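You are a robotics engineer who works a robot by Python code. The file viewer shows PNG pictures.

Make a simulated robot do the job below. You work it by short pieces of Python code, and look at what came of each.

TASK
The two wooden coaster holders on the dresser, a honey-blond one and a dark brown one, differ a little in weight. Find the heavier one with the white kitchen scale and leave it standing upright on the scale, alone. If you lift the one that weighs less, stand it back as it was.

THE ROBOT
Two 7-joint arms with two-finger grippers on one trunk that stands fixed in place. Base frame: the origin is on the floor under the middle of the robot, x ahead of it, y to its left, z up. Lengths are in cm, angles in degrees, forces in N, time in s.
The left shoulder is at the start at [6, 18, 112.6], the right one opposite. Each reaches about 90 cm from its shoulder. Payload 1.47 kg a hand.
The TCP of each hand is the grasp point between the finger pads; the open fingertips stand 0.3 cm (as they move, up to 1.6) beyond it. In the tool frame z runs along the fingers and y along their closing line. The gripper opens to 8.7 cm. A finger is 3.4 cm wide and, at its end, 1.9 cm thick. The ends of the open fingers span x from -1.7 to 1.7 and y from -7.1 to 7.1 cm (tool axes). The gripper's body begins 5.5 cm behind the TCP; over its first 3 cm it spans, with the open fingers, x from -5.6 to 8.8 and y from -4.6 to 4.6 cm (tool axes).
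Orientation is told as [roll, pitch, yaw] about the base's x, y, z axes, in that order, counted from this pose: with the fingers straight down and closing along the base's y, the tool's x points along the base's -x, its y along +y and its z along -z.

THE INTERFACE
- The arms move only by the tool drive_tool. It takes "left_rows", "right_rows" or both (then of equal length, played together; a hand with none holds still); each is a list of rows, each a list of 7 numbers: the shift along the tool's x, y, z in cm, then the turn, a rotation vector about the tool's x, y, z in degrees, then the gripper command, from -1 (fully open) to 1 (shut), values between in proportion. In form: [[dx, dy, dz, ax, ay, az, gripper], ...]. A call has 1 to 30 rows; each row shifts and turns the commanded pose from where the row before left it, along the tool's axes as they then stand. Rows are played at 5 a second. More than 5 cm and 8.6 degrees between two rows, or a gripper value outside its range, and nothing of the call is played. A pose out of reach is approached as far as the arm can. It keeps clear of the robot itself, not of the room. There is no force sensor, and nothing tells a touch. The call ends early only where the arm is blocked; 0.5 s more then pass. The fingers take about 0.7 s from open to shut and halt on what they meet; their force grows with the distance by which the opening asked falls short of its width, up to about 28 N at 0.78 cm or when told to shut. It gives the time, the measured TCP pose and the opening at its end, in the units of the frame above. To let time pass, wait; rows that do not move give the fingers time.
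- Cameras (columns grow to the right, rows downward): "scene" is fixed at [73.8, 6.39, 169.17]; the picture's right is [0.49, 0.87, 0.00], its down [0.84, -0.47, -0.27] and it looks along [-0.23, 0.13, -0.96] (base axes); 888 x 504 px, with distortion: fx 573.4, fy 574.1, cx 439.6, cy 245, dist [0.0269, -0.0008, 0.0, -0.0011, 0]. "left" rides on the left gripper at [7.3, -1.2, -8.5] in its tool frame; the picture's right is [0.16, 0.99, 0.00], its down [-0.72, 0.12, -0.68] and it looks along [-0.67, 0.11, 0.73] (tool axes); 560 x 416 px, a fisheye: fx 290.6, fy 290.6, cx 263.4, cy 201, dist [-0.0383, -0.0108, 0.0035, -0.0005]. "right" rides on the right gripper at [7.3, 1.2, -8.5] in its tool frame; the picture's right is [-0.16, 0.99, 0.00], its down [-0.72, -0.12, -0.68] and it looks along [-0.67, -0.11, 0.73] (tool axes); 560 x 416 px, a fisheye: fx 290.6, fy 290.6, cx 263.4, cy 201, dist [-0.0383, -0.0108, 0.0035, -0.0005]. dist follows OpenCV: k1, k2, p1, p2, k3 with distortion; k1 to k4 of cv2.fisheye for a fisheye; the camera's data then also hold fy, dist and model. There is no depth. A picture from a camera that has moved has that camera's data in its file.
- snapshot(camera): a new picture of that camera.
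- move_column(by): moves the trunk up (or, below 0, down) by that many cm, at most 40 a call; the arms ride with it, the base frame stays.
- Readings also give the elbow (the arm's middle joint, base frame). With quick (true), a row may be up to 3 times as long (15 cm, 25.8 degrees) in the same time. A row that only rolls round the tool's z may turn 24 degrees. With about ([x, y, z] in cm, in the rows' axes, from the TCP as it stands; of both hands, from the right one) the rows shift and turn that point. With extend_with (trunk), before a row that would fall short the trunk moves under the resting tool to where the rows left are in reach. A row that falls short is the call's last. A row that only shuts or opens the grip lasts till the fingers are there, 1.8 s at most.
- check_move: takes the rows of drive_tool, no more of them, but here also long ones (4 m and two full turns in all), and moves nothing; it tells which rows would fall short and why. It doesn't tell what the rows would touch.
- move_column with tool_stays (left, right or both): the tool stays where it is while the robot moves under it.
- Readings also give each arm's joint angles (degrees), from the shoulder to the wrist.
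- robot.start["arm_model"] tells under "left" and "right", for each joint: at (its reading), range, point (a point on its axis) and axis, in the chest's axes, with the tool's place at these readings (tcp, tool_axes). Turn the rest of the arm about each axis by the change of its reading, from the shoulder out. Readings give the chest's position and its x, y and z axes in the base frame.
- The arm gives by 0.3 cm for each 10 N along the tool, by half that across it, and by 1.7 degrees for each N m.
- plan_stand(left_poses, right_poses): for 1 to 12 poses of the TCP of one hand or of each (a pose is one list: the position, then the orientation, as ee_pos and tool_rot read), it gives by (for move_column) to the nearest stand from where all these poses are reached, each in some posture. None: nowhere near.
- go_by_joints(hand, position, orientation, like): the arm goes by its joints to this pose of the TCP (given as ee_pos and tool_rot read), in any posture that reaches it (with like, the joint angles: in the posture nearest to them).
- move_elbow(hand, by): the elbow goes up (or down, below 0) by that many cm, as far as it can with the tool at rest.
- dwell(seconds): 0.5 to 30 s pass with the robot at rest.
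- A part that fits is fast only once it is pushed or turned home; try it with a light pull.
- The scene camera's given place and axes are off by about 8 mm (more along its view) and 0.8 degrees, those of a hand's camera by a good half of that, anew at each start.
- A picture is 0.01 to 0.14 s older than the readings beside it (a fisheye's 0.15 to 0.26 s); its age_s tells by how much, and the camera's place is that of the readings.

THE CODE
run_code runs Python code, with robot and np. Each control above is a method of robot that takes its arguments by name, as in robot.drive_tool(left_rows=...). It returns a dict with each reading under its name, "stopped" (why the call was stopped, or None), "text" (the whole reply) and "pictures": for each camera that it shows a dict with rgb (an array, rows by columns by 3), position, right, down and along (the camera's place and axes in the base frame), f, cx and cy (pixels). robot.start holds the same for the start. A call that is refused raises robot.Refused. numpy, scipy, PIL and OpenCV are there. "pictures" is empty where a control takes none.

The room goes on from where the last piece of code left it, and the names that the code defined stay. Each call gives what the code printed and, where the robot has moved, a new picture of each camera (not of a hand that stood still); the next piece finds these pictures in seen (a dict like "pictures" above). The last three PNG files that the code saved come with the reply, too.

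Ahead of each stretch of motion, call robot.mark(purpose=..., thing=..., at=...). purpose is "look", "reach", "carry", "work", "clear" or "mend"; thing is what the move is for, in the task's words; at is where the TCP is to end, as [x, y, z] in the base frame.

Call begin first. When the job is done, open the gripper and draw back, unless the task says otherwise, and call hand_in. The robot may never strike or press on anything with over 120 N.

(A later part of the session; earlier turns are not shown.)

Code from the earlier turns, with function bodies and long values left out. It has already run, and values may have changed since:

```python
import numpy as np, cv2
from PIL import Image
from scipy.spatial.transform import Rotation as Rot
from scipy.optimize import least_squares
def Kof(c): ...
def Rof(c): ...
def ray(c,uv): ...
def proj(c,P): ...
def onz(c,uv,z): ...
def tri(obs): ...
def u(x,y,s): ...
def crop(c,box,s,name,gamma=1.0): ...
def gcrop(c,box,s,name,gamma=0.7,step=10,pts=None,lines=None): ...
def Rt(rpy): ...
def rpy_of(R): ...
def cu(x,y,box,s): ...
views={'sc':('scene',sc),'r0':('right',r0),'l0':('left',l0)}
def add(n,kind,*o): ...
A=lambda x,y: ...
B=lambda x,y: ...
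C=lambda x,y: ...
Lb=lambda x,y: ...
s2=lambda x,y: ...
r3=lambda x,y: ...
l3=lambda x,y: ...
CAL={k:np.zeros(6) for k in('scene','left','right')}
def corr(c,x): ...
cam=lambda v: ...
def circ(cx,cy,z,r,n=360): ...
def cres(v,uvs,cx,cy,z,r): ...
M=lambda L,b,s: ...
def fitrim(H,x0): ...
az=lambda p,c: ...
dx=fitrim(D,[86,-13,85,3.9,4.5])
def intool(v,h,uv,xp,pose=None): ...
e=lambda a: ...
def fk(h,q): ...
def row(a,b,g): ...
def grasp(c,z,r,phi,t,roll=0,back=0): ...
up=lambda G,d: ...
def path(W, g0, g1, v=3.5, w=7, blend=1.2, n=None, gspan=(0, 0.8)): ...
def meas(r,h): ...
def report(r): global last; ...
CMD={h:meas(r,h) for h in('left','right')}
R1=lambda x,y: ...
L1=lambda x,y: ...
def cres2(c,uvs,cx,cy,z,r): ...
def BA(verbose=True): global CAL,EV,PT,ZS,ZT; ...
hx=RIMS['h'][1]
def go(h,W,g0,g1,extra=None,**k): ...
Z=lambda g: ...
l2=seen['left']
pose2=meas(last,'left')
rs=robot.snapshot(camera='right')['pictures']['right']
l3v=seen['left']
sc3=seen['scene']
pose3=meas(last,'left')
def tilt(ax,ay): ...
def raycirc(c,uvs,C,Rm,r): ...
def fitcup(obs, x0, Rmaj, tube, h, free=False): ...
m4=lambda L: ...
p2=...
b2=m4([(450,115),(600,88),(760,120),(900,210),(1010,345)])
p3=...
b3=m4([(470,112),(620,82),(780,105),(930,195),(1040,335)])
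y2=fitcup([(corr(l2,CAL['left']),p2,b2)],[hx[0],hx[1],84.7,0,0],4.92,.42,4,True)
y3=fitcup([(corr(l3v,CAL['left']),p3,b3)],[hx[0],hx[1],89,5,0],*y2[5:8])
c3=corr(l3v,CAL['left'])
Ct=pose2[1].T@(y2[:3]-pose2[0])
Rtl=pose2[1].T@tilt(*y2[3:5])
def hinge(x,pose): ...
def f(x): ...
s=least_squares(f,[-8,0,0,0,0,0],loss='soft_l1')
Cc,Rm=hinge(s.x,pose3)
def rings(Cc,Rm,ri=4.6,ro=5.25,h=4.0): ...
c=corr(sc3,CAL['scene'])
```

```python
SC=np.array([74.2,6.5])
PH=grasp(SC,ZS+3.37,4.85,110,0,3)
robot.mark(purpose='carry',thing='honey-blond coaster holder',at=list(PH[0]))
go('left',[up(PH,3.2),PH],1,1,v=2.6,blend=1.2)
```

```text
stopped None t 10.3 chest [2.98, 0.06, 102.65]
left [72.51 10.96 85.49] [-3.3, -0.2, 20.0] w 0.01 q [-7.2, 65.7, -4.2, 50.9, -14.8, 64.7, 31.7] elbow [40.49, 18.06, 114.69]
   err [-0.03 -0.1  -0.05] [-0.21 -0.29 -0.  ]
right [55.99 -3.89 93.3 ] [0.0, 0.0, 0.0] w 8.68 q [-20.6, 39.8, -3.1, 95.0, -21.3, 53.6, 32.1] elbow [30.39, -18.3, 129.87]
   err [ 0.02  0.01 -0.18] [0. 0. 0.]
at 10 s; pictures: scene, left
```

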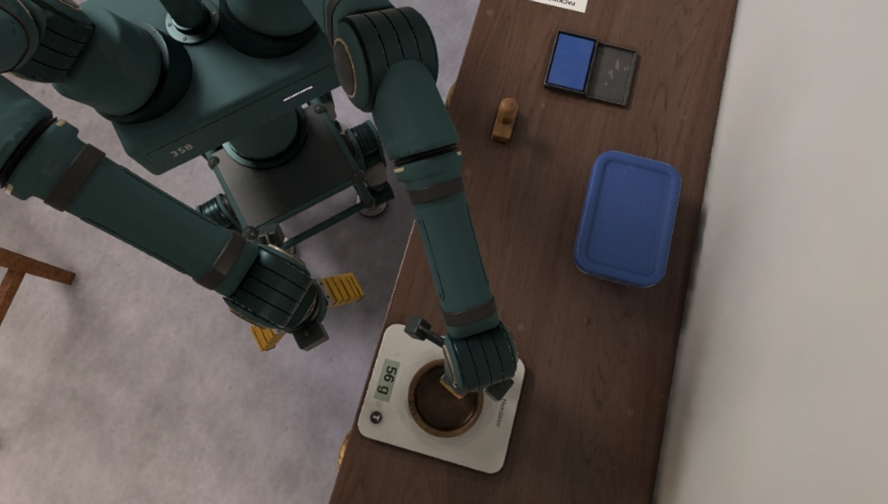

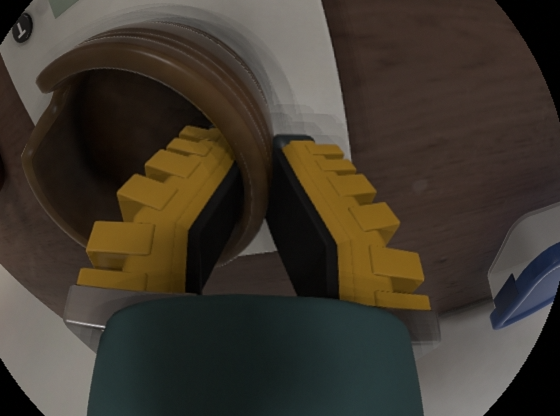

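```python
robot.mark(purpose='work',thing='honey-blond coaster holder on the kitchen scale',at=list(PH[0]))
r=robot.drive_tool(left_rows=[Z(0.3)]); report(r)
def disp(c): return np.rot90(gcrop(c,(360,345,420,430),6,None,0.9))
ims=[]
for i in range(3):
    robot.dwell(seconds=0.8); ims.append(disp(robot.snapshot(camera='scene')['pictures']['scene']))
Image.fromarray(np.hstack(ims)).save('a.png')
```

```text
stopped None t 11.2 chest [2.97, 0.06, 102.65]
left [72.51 10.96 85.49] [-3.3, -0.2, 20.0] w 3.24 q [-7.2, 65.7, -4.2, 50.9, -14.8, 64.7, 31.7] elbow [40.49, 18.06, 114.69]
   err [-0.03 -0.1  -0.05] [-0.21 -0.29 -0.  ]
right [55.98 -3.89 93.31] [0.0, 0.0, 0.0] w 8.68 q [-20.6, 39.8, -3.1, 95.0, -21.3, 53.6, 32.1] elbow [30.39, -18.3, 129.87]
   err [ 0.01  0.01 -0.17] [0. 0. 0.]
at 14 s; pictures: scene, left, a.png
```

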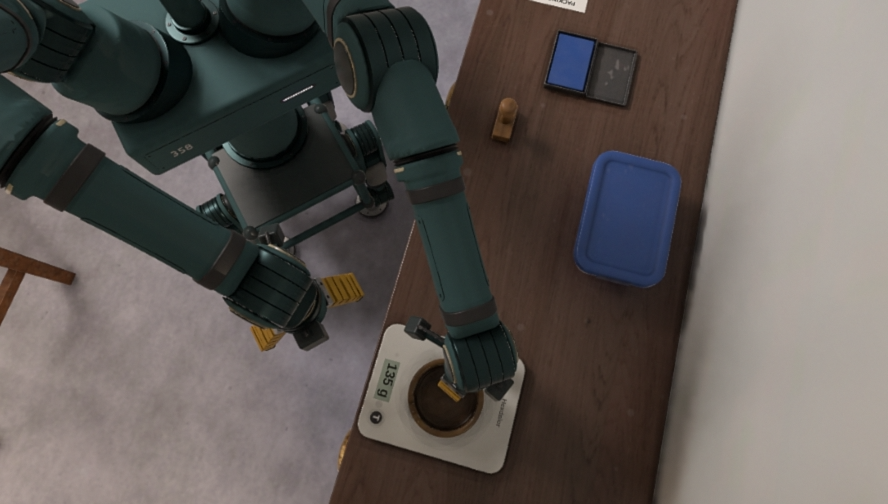

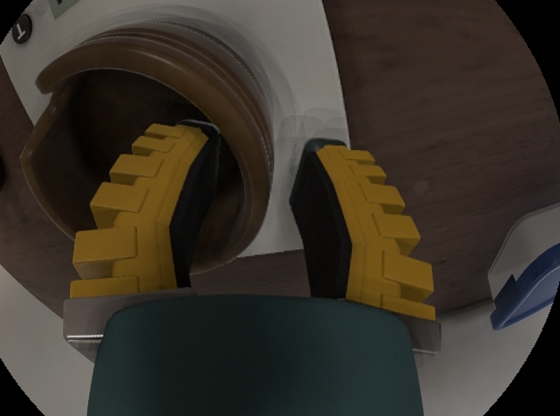

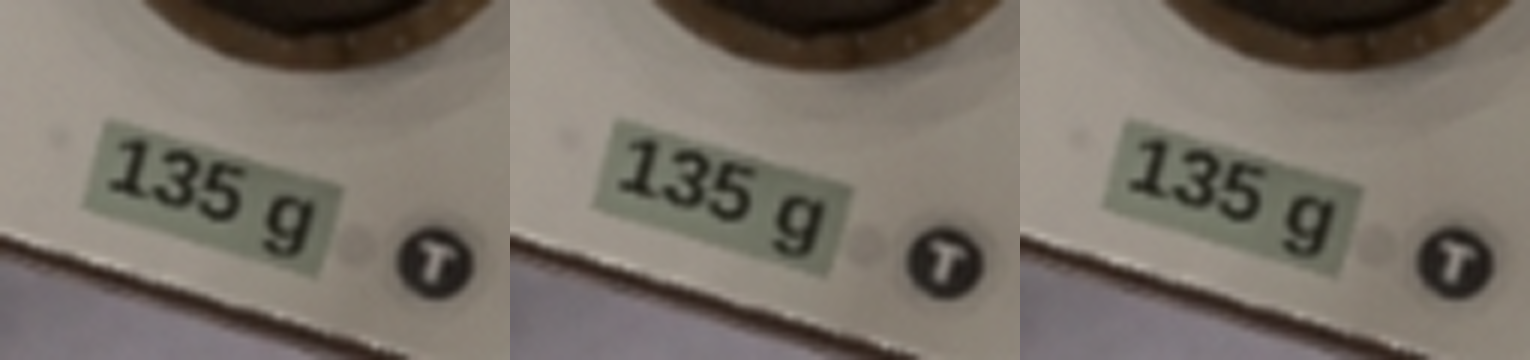

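```python
l4=seen['left']; sc4=seen['scene']; pose4=meas(last,'left')
def intool2(c,pose,uv,xp):
    t,R=pose; o=R.T@(c['position']-t); d=R.T@ray(c,uv); return o+d*(xp-o[0])/d[0]
for L in ([(1127,597),(1205,715),(1350,975),(1360,1190)],[(940,640),(890,720),(760,915),(745,1165)],[(1095,600),(1305,990),(803,930),(1100,550)]):
    print(np.array([intool2(c3,pose3,u(*p,4),1.6) for p in L])[:,1:].ravel())
# pad face, shut on a wall: half gap against tool z
zz=np.linspace(-3.6,1.2,25); hg=np.interp(zz,[-3.6,-1.1,0.5,1.2],[1.95,0.95,0.42,0.42])
def pen(G,C,zr,ri=3.98,ro=4.75):
    out=[]
    for sg in(-1,1):
        P=np.array([[x,sg*h,z] for z,h in zip(zz,hg) for x in np.linspace(-1.55,1.55,15)])@G[1].T+G[0]
        P=P[P[:,2]<zr-.1]; rr=np.linalg.norm(P[:,:2]-C[:2],axis=1); tg=(P-[C[0],C[1],0])@G[1][:,0]
        if sg<0: out+=[(rr[tg>0].max()-ri),(rr[tg<=0].max()-ri)]
        else: out+=[ro-rr.min()]
    return np.array(out)
for t in (30,34):
  for roll in(0,4):
    for back in(.6,.3,0,-.3):
        G=grasp(dx,84.1,4.2,120,t,roll,back); print(t,roll,back,pen(G,dx,85.1),np.linalg.norm(G[0]-19.3*G[1][:,2]-[6,-17.93,102.65]).round(1))
```

```text
[ 0.66 -0.21  1.18 -1.7   1.87 -4.11  1.67 -5.63]
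[-0.84 -1.17 -1.12 -2.19 -1.7  -4.09 -1.53 -5.73]
[ 0.39 -0.32  1.55 -4.25 -1.44 -4.16  0.46  0.52]
Traceback (most recent call last):
  File "code20", line 20, in <module>
    G=grasp(dx,84.1,4.2,120,t,roll,back); print(t,roll,back,pen(G,dx,85.1),np.linalg.norm(G[0]-19.3*G[1][:,2]-[6,-17.93,102.65]).round(1))
                                                            ~~~^^^^^^^^^^^
  File "code20", line 14, in pen
    if sg<0: out+=[(rr[tg>0].max()-ri),(rr[tg<=0].max()-ri)]
                    ~~~~~~~~~~~~^^
ValueError: zero-size array to reduction operation maximum which has no identity
at 14 s; pictures: none, as the robot has not moved
```

```python
zz=np.linspace(-4.2,0.6,25); hg=np.interp(zz,[-4.2,-1.9,-0.3,0.6],[1.55,0.92,0.45,0.3])
def pen(G,C,zr,ri=3.98,ro=4.75):
    out=[]
    for sg in(-1,1):
        P=np.array([[x,sg*h,z] for z,h in zip(zz,hg) for x in np.linspace(-1.55,1.55,15)])@G[1].T+G[0]
        P=P[P[:,2]<zr-.1]; rr=np.linalg.norm(P[:,:2]-C[:2],axis=1); tg=(P[:,:2]-C[:2])@G[1][:2,0]
        if sg<0: out+=[np.max(rr[tg>0],initial=0)-ri,np.max(rr[tg<=0],initial=0)-ri]
        else: out+=[ro-rr.min()]
    return np.array(out)
for t in (30,34):
  for roll in(0,4):
    for back in(.3,0,-.3,-.6):
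        G=grasp(dx,83.7,4.2,120,t,roll,back); print(t,roll,back,pen(G,dx,85.1),np.linalg.norm(G[0]-19.3*G[1][:,2]-[6,-17.93,102.65]).round(1))
c=cam('r0')
for z in (80.5,81,81.5): print(z,np.linalg.norm(onz(c,cu(570,550,(190,205),10),z)[:2]-dx[:2]))
```

```text
30 0 0.3 [0.23 0.14 0.25] 69.3
30 0 0 [0.06 0.25 0.25] 69.6
30 0 -0.3 [-0.01  0.38  0.25] 69.9
30 0 -0.6 [-0.05  0.52  0.25] 70.2
30 4 0.3 [0.37 0.1  0.29] 68.8
30 4 0 [0.19 0.21 0.29] 69.0
30 4 -0.3 [0.02 0.34 0.29] 69.3
30 4 -0.6 [-0.09  0.48  0.29] 69.6
34 0 0.3 [0.35 0.14 0.25] 68.4
34 0 0 [0.15 0.24 0.25] 68.6
34 0 -0.3 [-0.03  0.37  0.25] 68.9
34 0 -0.6 [-0.06  0.51  0.25] 69.2
34 4 0.3 [0.47 0.09 0.29] 67.8
34 4 0 [0.27 0.2  0.29] 68.0
34 4 -0.3 [0.09 0.32 0.29] 68.3
34 4 -0.6 [-0.08  0.47  0.29] 68.6
80.5 5.2114414471095225
81 4.531473811229264
81.5 3.8575735626423993
at 14 s; pictures: none, as the robot has not moved
```

```python
HOME=grasp(hx,83.55,4.85,110,0,3)
robot.mark(purpose='carry',thing='honey-blond coaster holder',at=list(up(HOME,5)[0]))
r=robot.drive_tool(left_rows=[Z(1)])
go('left',[up(PH,3.6),up(HOME,5)],1,1,v=2.6,blend=1.0)
```

```text
stopped None t 18.1 chest [2.97, 0.05, 102.63]
left [56.22 28.68 88.51] [-3.0, -0.2, 19.9] w 0.01 q [5.8, 33.5, -6.3, 98.3, -18.6, 45.5, 21.6] elbow [28.87, 30.22, 128.49]
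   err [-0.05 -0.16 -0.04] [ 0.07 -0.19 -0.1 ]
right [55.98 -3.9  93.31] [0.0, 0.0, 0.0] w 8.68 q [-20.6, 39.8, -3.1, 95.0, -21.3, 53.7, 32.1] elbow [30.39, -18.3, 129.87]
   err [ 0.01  0.   -0.17] [0. 0. 0.]
at 18 s; pictures: scene, left
```

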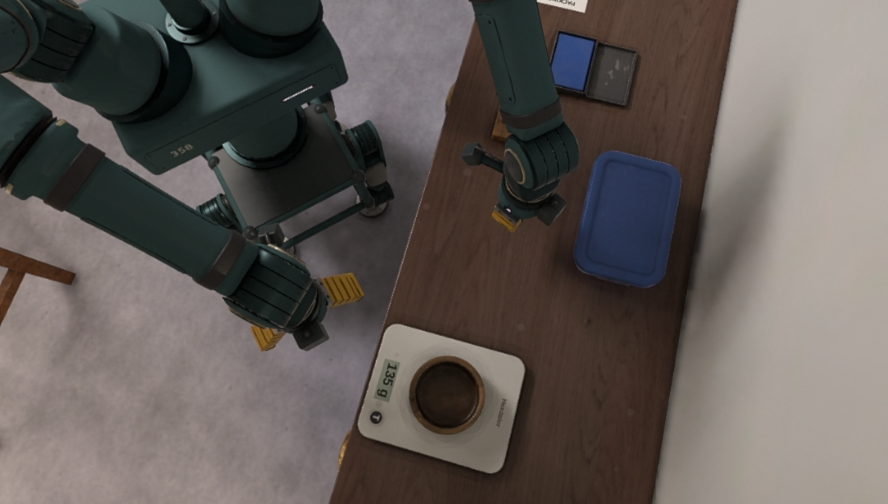

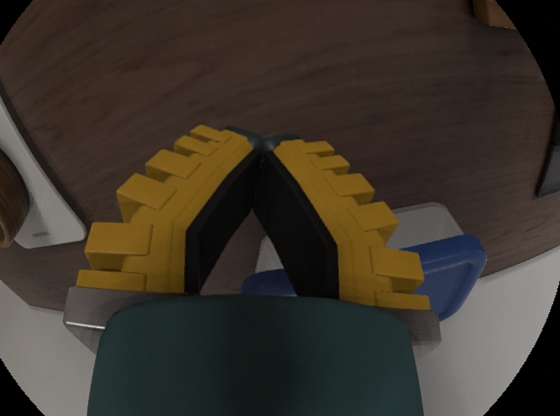

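```python
print(r['text'])
l5=seen['left']; sc5=seen['scene']; pose5=meas(last,'left')
a=gcrop(sc4,(395,345,495,445),7,None); b=gcrop(sc5,(395,345,495,445),7,None); Image.fromarray(np.hstack([a,b])).save('a.png')
a=gcrop(l3v,(120,100,400,310),3,None,.55); b=gcrop(l5,(120,100,400,310),3,None,.55); Image.fromarray(np.hstack([a,b])).save('b.png')
if r['pictures']: print(r['pictures'].keys())
```

```text
time: 14.6
left_ee_pos: [72.36, 10.98, 85.6]
left_tool_rot: [-2.7, 0.2, 20.0]
left_width: 0.11
left_joint angles: [-7.3, 65.9, -4.3, 50.3, -14.8, 65.5, 31.8]
left_elbow: [40.68, 17.87, 114.73]
right_ee_pos: [55.96, -3.89, 93.32]
right_tool_rot: [0.0, 0.0, 0.0]
right_width: 8.68
right_joint angles: [-20.6, 39.8, -3.1, 95.0, -21.3, 53.6, 32.1]
right_elbow: [30.39, -18.3, 129.87]
left joints allow a turn about the tool's z of: [220.0, -160.0]
trunk travel left (down, up): [-2.5, 20.5]
chest position: [2.95, 0.06, 102.65]
chest axes: [[1.0, 0.0, 0.0002], [0.0, 1.0, 0.0], [-0.0002, 0.0, 1.0]]
at 18 s; pictures: a.png, b.png
```

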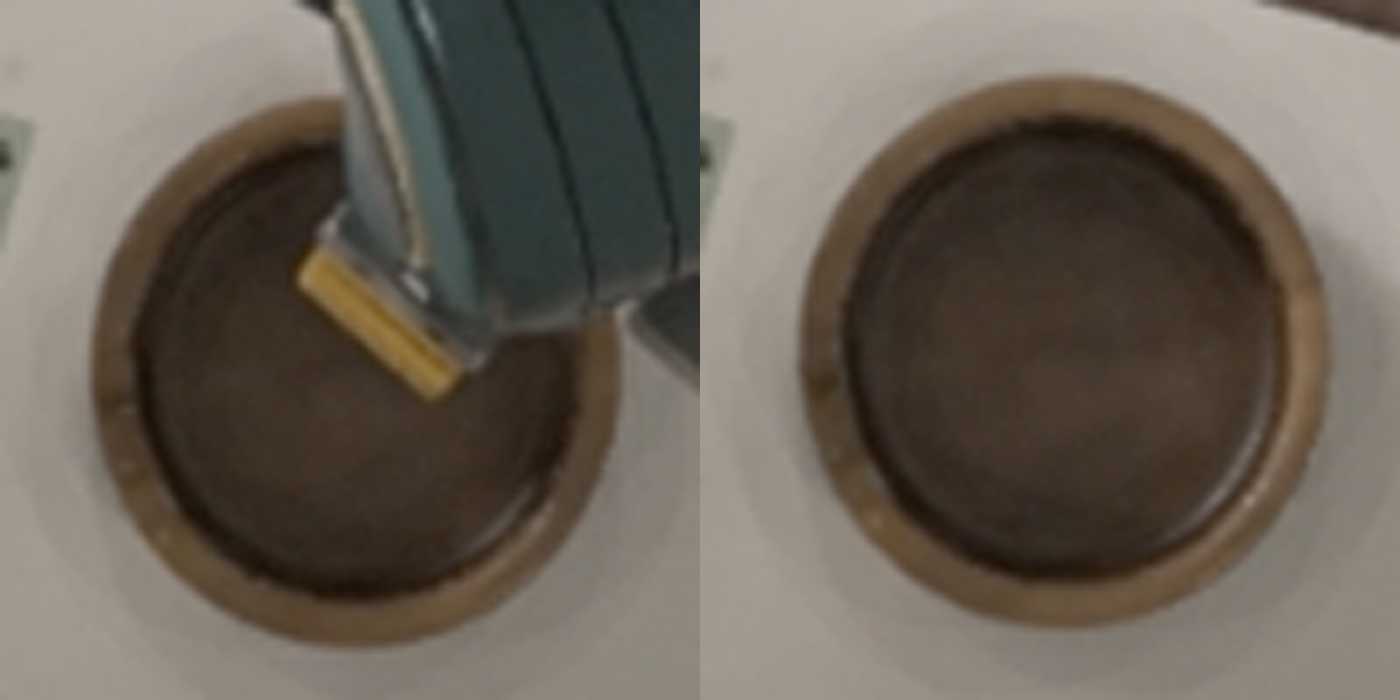

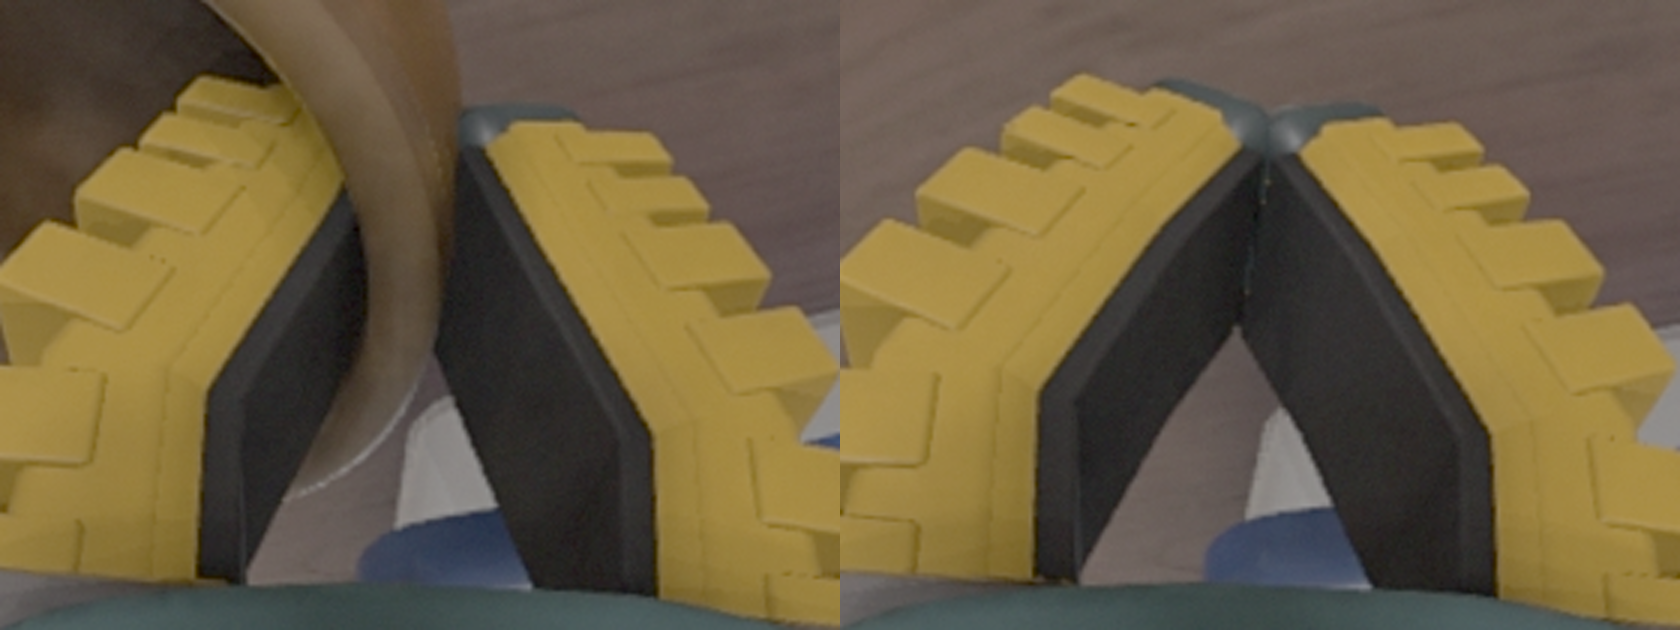

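```python
print('floor blotch',tri([(cam('sc'),cu(480,610,(445,195),10)),(cam('l0'),cu(490,490,(95,55),9)),(cam('l1'),cu(480,400,(60,0),4)),(cam('r0'),cu(400,540,(430,20),9))]))
for v,p in [('l0',cu(540,672,(95,55),9)),('r0',cu(540,635,(430,20),9)),('l1',cu(640,573,(60,0),4)),('sc',cu(738,540,(445,195),10))]:
    print(v,[(z,round(float(np.linalg.norm(onz(cam(v),p,z)[:2]-hx[:2])),2)) for z in(80.6,81,81.4)])
c=corr(sc5,CAL['scene'])
o=M([(365,75),(630,350),(370,628),(99,350),(175,155),(555,165),(560,535),(180,545)],(395,345),7); i_=M([(365,118),(590,350),(370,583),(141,350)],(395,345),7)
s=least_squares(lambda x:np.r_[cres2(c,o,x[0],x[1],hx[2]+ZS-ZT,x[2]),cres2(c,i_,x[0],x[1],hx[2]+ZS-ZT,x[3])],[74,7,5.3,4.5]); print(s.x,np.std(s.fun)); h2=s.x
c=corr(sc4,CAL['scene']); o=M([(95,370),(620,370),(360,648),(170,180),(550,560),(175,565)],(395,345),7)
s=least_squares(lambda x:cres2(c,o,x[0],x[1],hx[2]+ZS-ZT,x[2]),[74,7,5.3]); print('before slip',s.x,'from tcp',pose4[0]-4.8*e(110))
for L in ([(570,548)],): pass
c=corr(l4,CAL['left']); gcrop(c,(0,0,400,320),3,'a.png',0.5);
```

```text
floor blotch (array([59.18, 23.93, 81.15]), [array([ 0.9, -0.3]), array([-0.9,  0.6]), array([-0.3,  2.5]), array([-0.9, -2.1])])
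l0 [(80.6, 4.78), (81, 4.56), (81.4, 4.34)]
r0 [(80.6, 5.07), (81, 4.67), (81.4, 4.27)]
l1 [(80.6, 4.59), (81, 4.39), (81.4, 4.2)]
sc [(80.6, 4.39), (81, 4.34), (81.4, 4.29)]
[74.08  6.81  5.3   4.49] 0.22814763788264314
before slip [74.38  6.5   5.26] from tcp [74.15  6.45 85.49]
at 18 s; pictures: a.png
```

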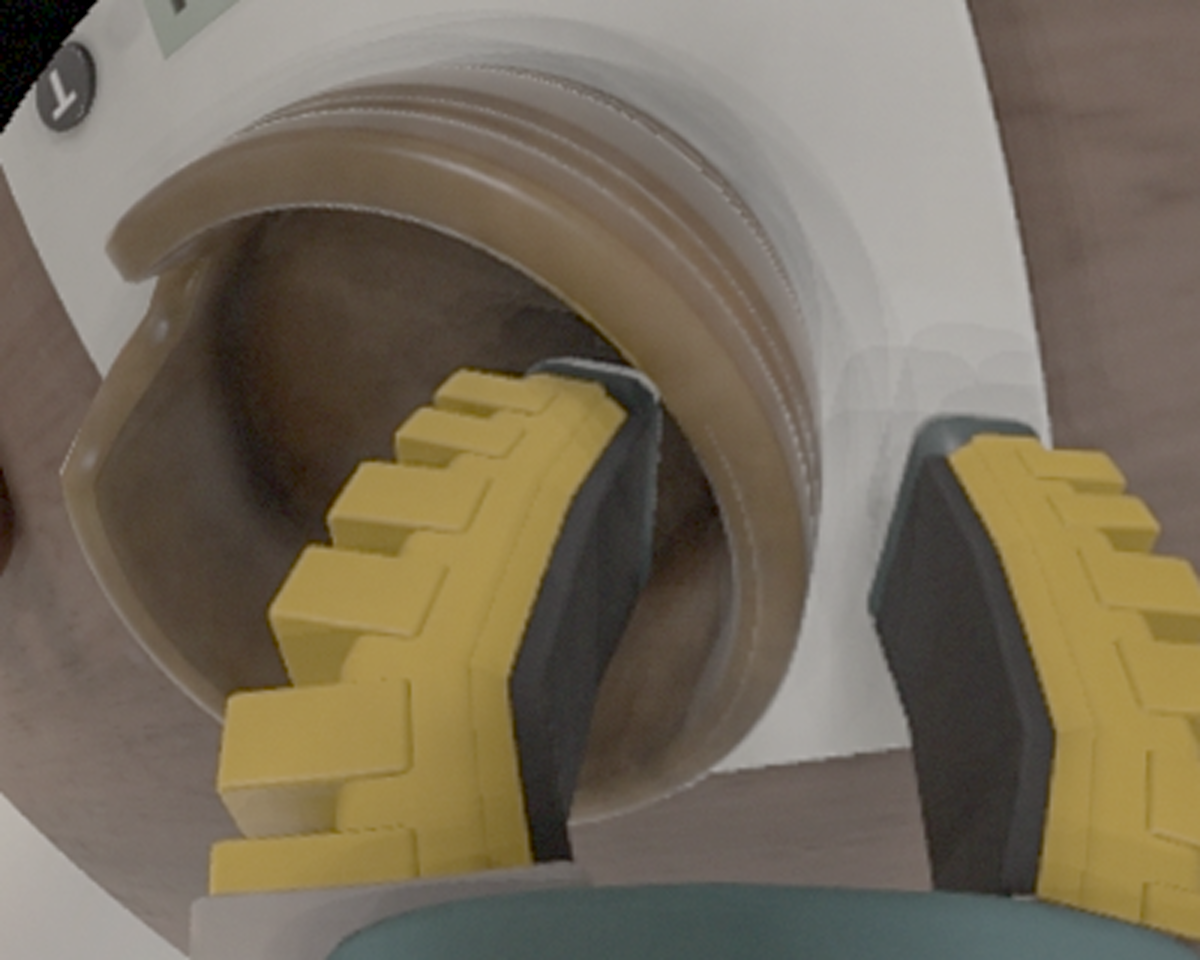

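```python
G2=grasp((73.95,6.78),ZS+2.55,4.8,110,0,0)
robot.mark(purpose='mend',thing='honey-blond coaster holder',at=list(G2[0]))
mid=((CMD['left'][0]+G2[0])/2,G2[1]); mid[0][2]=90.3
go('left',[mid,up(G2,5.8),G2],1,0.42,v=3,blend=0.8,gspan=(0,.4));
```

```text
stopped None t 21.4 chest [2.97, 0.05, 102.63]
left [72.33 11.27 84.61] [0.2, -0.2, 20.0] w 2.72 q [-8.0, 67.1, -5.3, 50.1, -16.8, 65.9, 33.2] elbow [40.96, 17.61, 114.45]
   err [ 0.02 -0.02 -0.11] [ 0.26 -0.12  0.  ]
right [55.98 -3.89 93.31] [0.0, 0.0, 0.0] w 8.68 q [-20.6, 39.8, -3.1, 95.0, -21.3, 53.6, 32.1] elbow [30.39, -18.3, 129.87]
   err [ 0.01  0.01 -0.17] [0. 0. 0.]
at 21 s; pictures: scene, left
```

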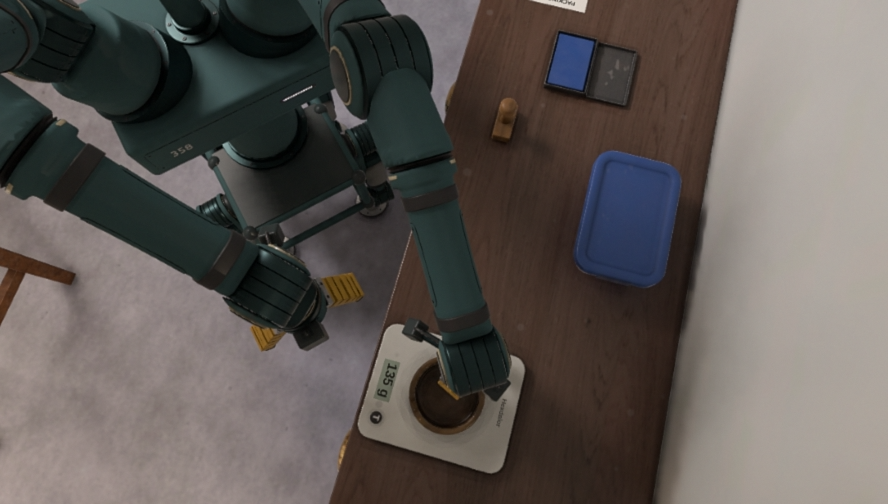

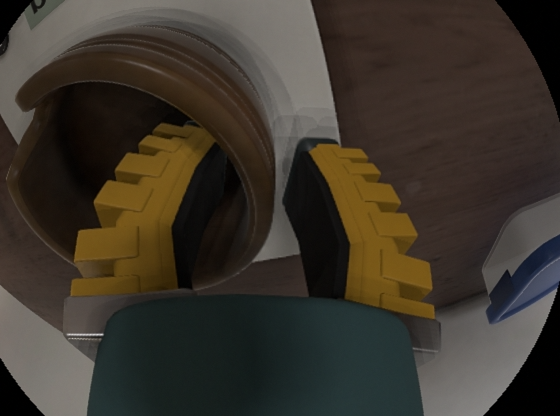

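```python
r=robot.drive_tool(left_rows=[Z(1),Z(1),Z(1)]); report(r)
l6=robot.snapshot(camera='left')['pictures']['left']; pose6=meas(r,'left')
gcrop(l6,(0,0,400,320),3,'a.png',0.5);
```

```text
stopped None t 22.8 chest [2.95, 0.06, 102.63]
left [72.21 11.28 84.69] [0.1, -0.3, 20.1] w 0.2 q [-8.0, 67.0, -5.3, 50.1, -16.8, 65.9, 33.3] elbow [40.69, 17.44, 114.28]
   err [-0.1  -0.01 -0.03] [ 0.2  -0.25  0.1 ]
right [55.96 -3.89 93.32] [0.0, 0.0, 0.0] w 8.68 q [-20.6, 39.8, -3.1, 95.0, -21.3, 53.6, 32.1] elbow [30.39, -18.3, 129.87]
   err [-0.01  0.01 -0.16] [0. 0. 0.]
at 23 s; pictures: scene, left, a.png
```

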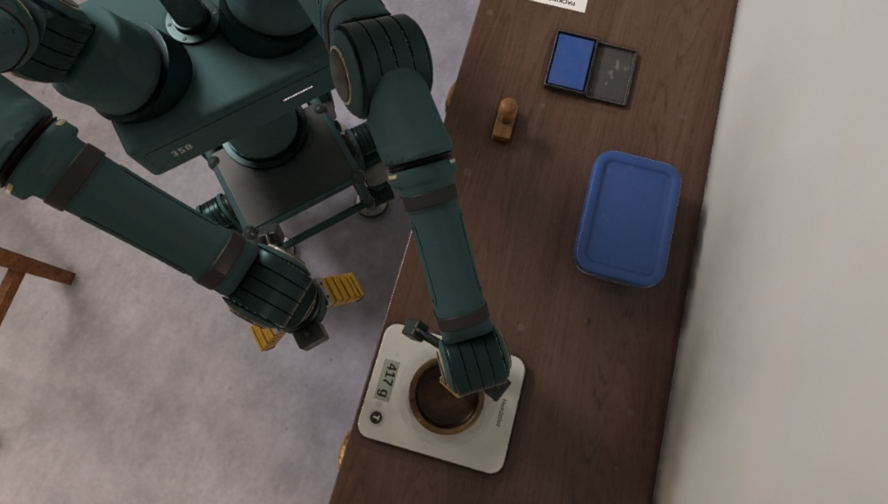

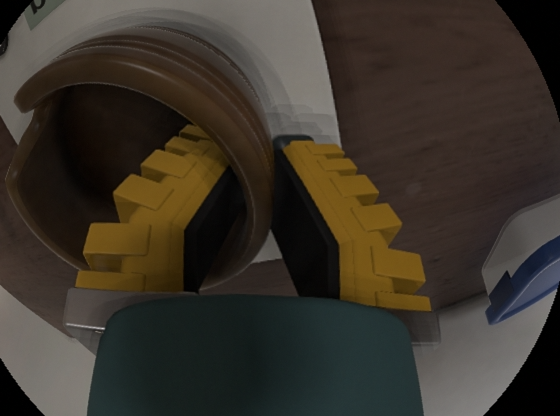

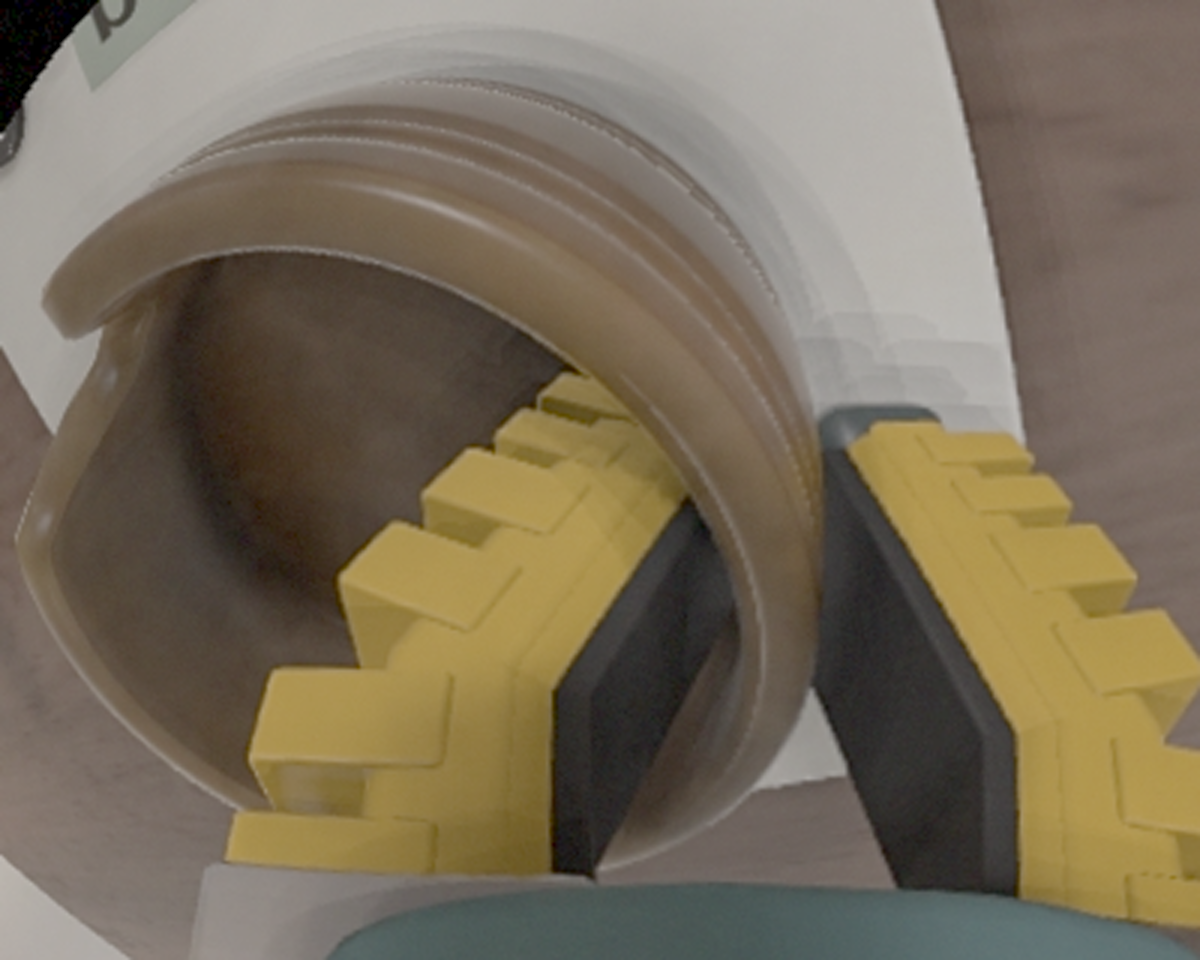

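```python
robot.mark(purpose='carry',thing='honey-blond coaster holder',at=list(up(G2,2.4)[0]))
go('left',[up(G2,2.4)],1,1,n=4);
```

```text
stopped None t 23.9 chest [2.98, 0.07, 102.63]
left [72.33 11.27 86.92] [0.3, -0.2, 20.0] w 0.0 q [-8.7, 65.3, -5.3, 49.7, -16.7, 68.2, 33.1] elbow [40.38, 17.3, 115.36]
   err [ 0.02 -0.02 -0.2 ] [ 0.35 -0.09  0.  ]
right [55.99 -3.88 93.31] [0.0, 0.0, 0.0] w 8.68 q [-20.6, 39.8, -3.1, 95.0, -21.3, 53.7, 32.1] elbow [30.39, -18.3, 129.87]
   err [ 0.02  0.02 -0.17] [0. 0. 0.]
at 24 s; pictures: scene, left
```

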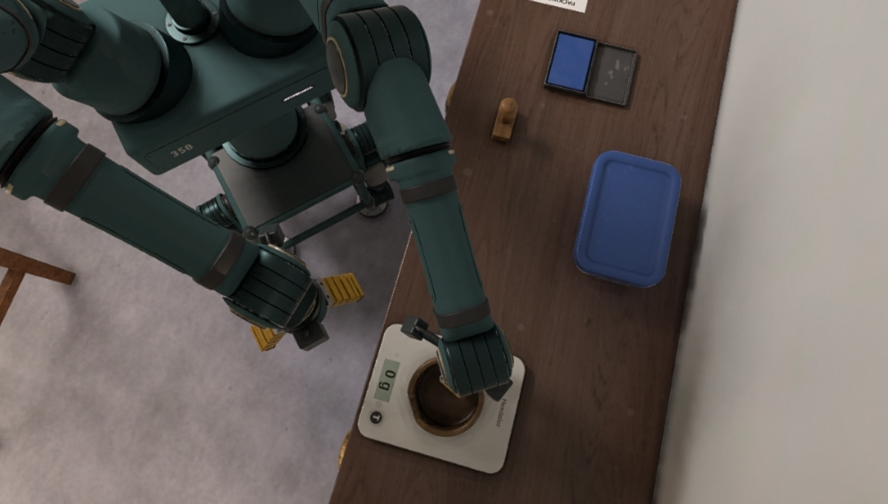

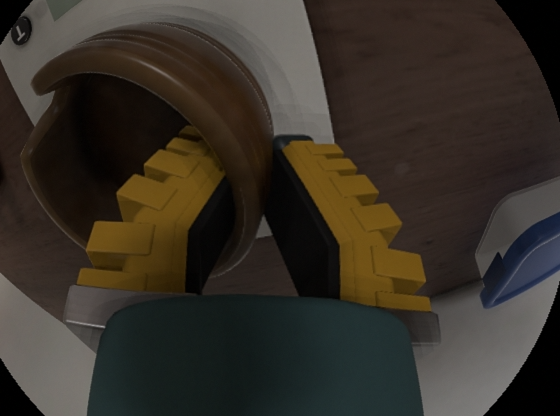

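```python
l7=seen['left']
HOME=grasp(hx,ZT+2.58,4.8,110,0,0)
robot.mark(purpose='carry',thing='honey-blond coaster holder',at=list(HOME[0]))
a=(G2[0]+.3*(HOME[0]-G2[0]),G2[1]); a[0][2]=88.0
b=(G2[0]+.75*(HOME[0]-G2[0]),G2[1]); b[0][2]=87.6
go('left',[a,b,up(HOME,2.8),HOME],1,1,v=2.1,blend=1.0);
```

```text
stopped None t 28.0 chest [2.96, 0.06, 102.7]
left [56.2  28.6  82.98] [-0.1, 0.1, 20.2] w 0.14 q [5.1, 39.8, -8.8, 98.5, -21.9, 40.0, 24.9] elbow [31.99, 29.49, 125.79]
   err [-0.09 -0.19  0.17] [-0.13  0.06  0.2 ]
right [55.97 -3.9  93.32] [0.0, 0.0, 0.0] w 8.68 q [-20.6, 39.9, -3.2, 95.0, -21.3, 53.5, 32.1] elbow [30.62, -18.18, 129.83]
   err [ 0.    0.   -0.16] [0. 0. 0.]
at 28 s; pictures: scene, left
```

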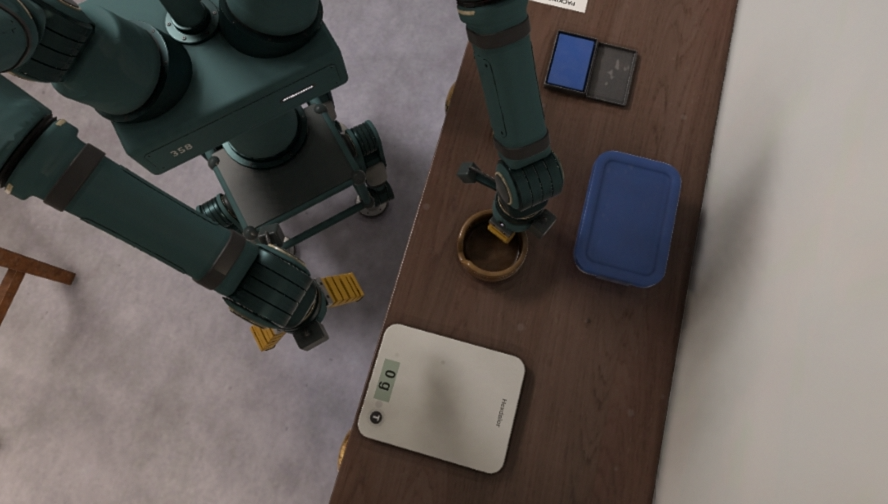

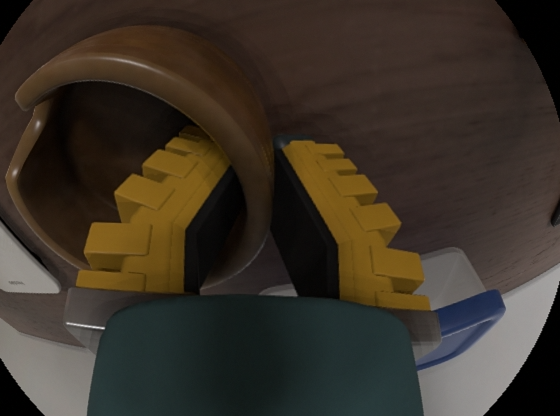

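```python
l8=seen['left']; sc8=seen['scene']
GD=grasp(dx,83.4,4.2,120,34,2,0)
PRE=(GD[0]+[0,0,5.8]+3*e(210),GD[1])
CMD['right']=meas(last,'right')
robot.mark(purpose='reach',thing='dark brown coaster holder',at=list(PRE[0]))
go('right',[PRE],-1,0.42,v=3.3);
```

```text
stopped None t 30.7 chest [2.96, 0.05, 102.7]
left [56.19 28.6  82.97] [0.0, 0.2, 20.1] w 0.12 q [5.1, 39.8, -8.9, 98.5, -21.9, 40.1, 24.9] elbow [31.99, 29.49, 125.79]
   err [-0.1  -0.19  0.16] [-0.07  0.19  0.1 ]
right [ 81.08 -10.41  89.28] [-1.9, -33.7, 30.0] w 2.67 q [2.7, 63.2, 13.0, 54.3, -26.0, 35.1, -17.0] elbow [40.3, -23.34, 115.11]
   err [-0.13  0.02  0.08] [-0.08  0.3   0.06]
at 31 s; pictures: scene, right
```

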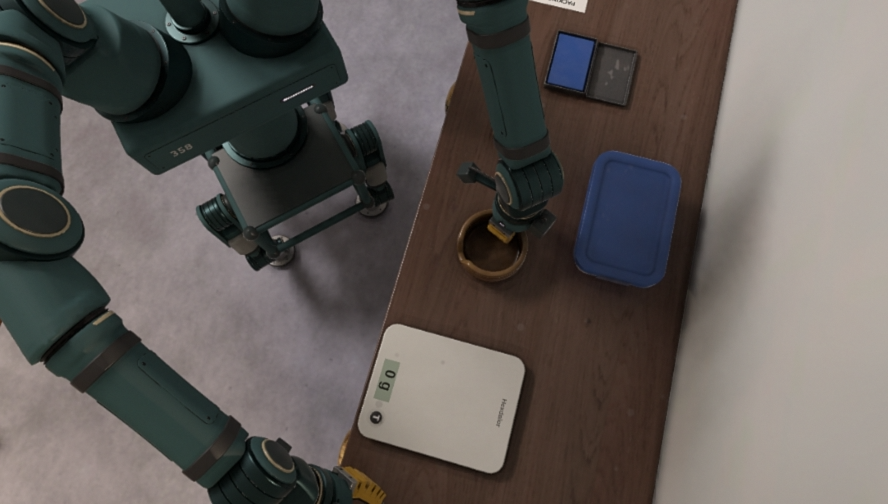

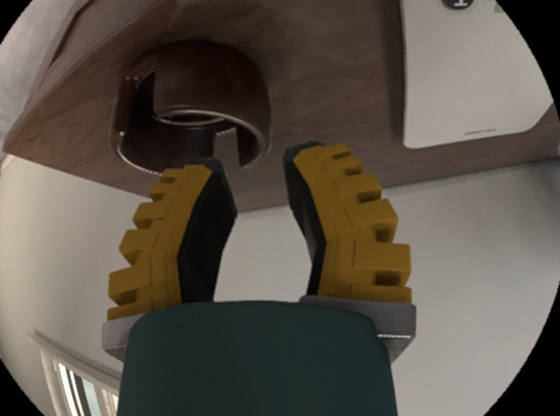

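```python
views['r2']=('right',seen['right']); poseR2=meas(last,'right')
c=cam('r2')
gcrop(c,(100,25,290,195),7,'a.png',0.5)
gcrop(c,(100,25,290,195),7,'b.png',0.5,pts=proj(c,np.r_[circ(*dx[:3],dx[3],60),circ(*dx[:3],dx[4],60),circ(*dx[:2],ZT,dx[4],60)]))
gcrop(c,(380,0,560,160),6,'c.png',0.8,pts=proj(c,np.array([PT[k] for k in PT])));
```

```text
at 31 s; pictures: a.png, b.png, c.png
```

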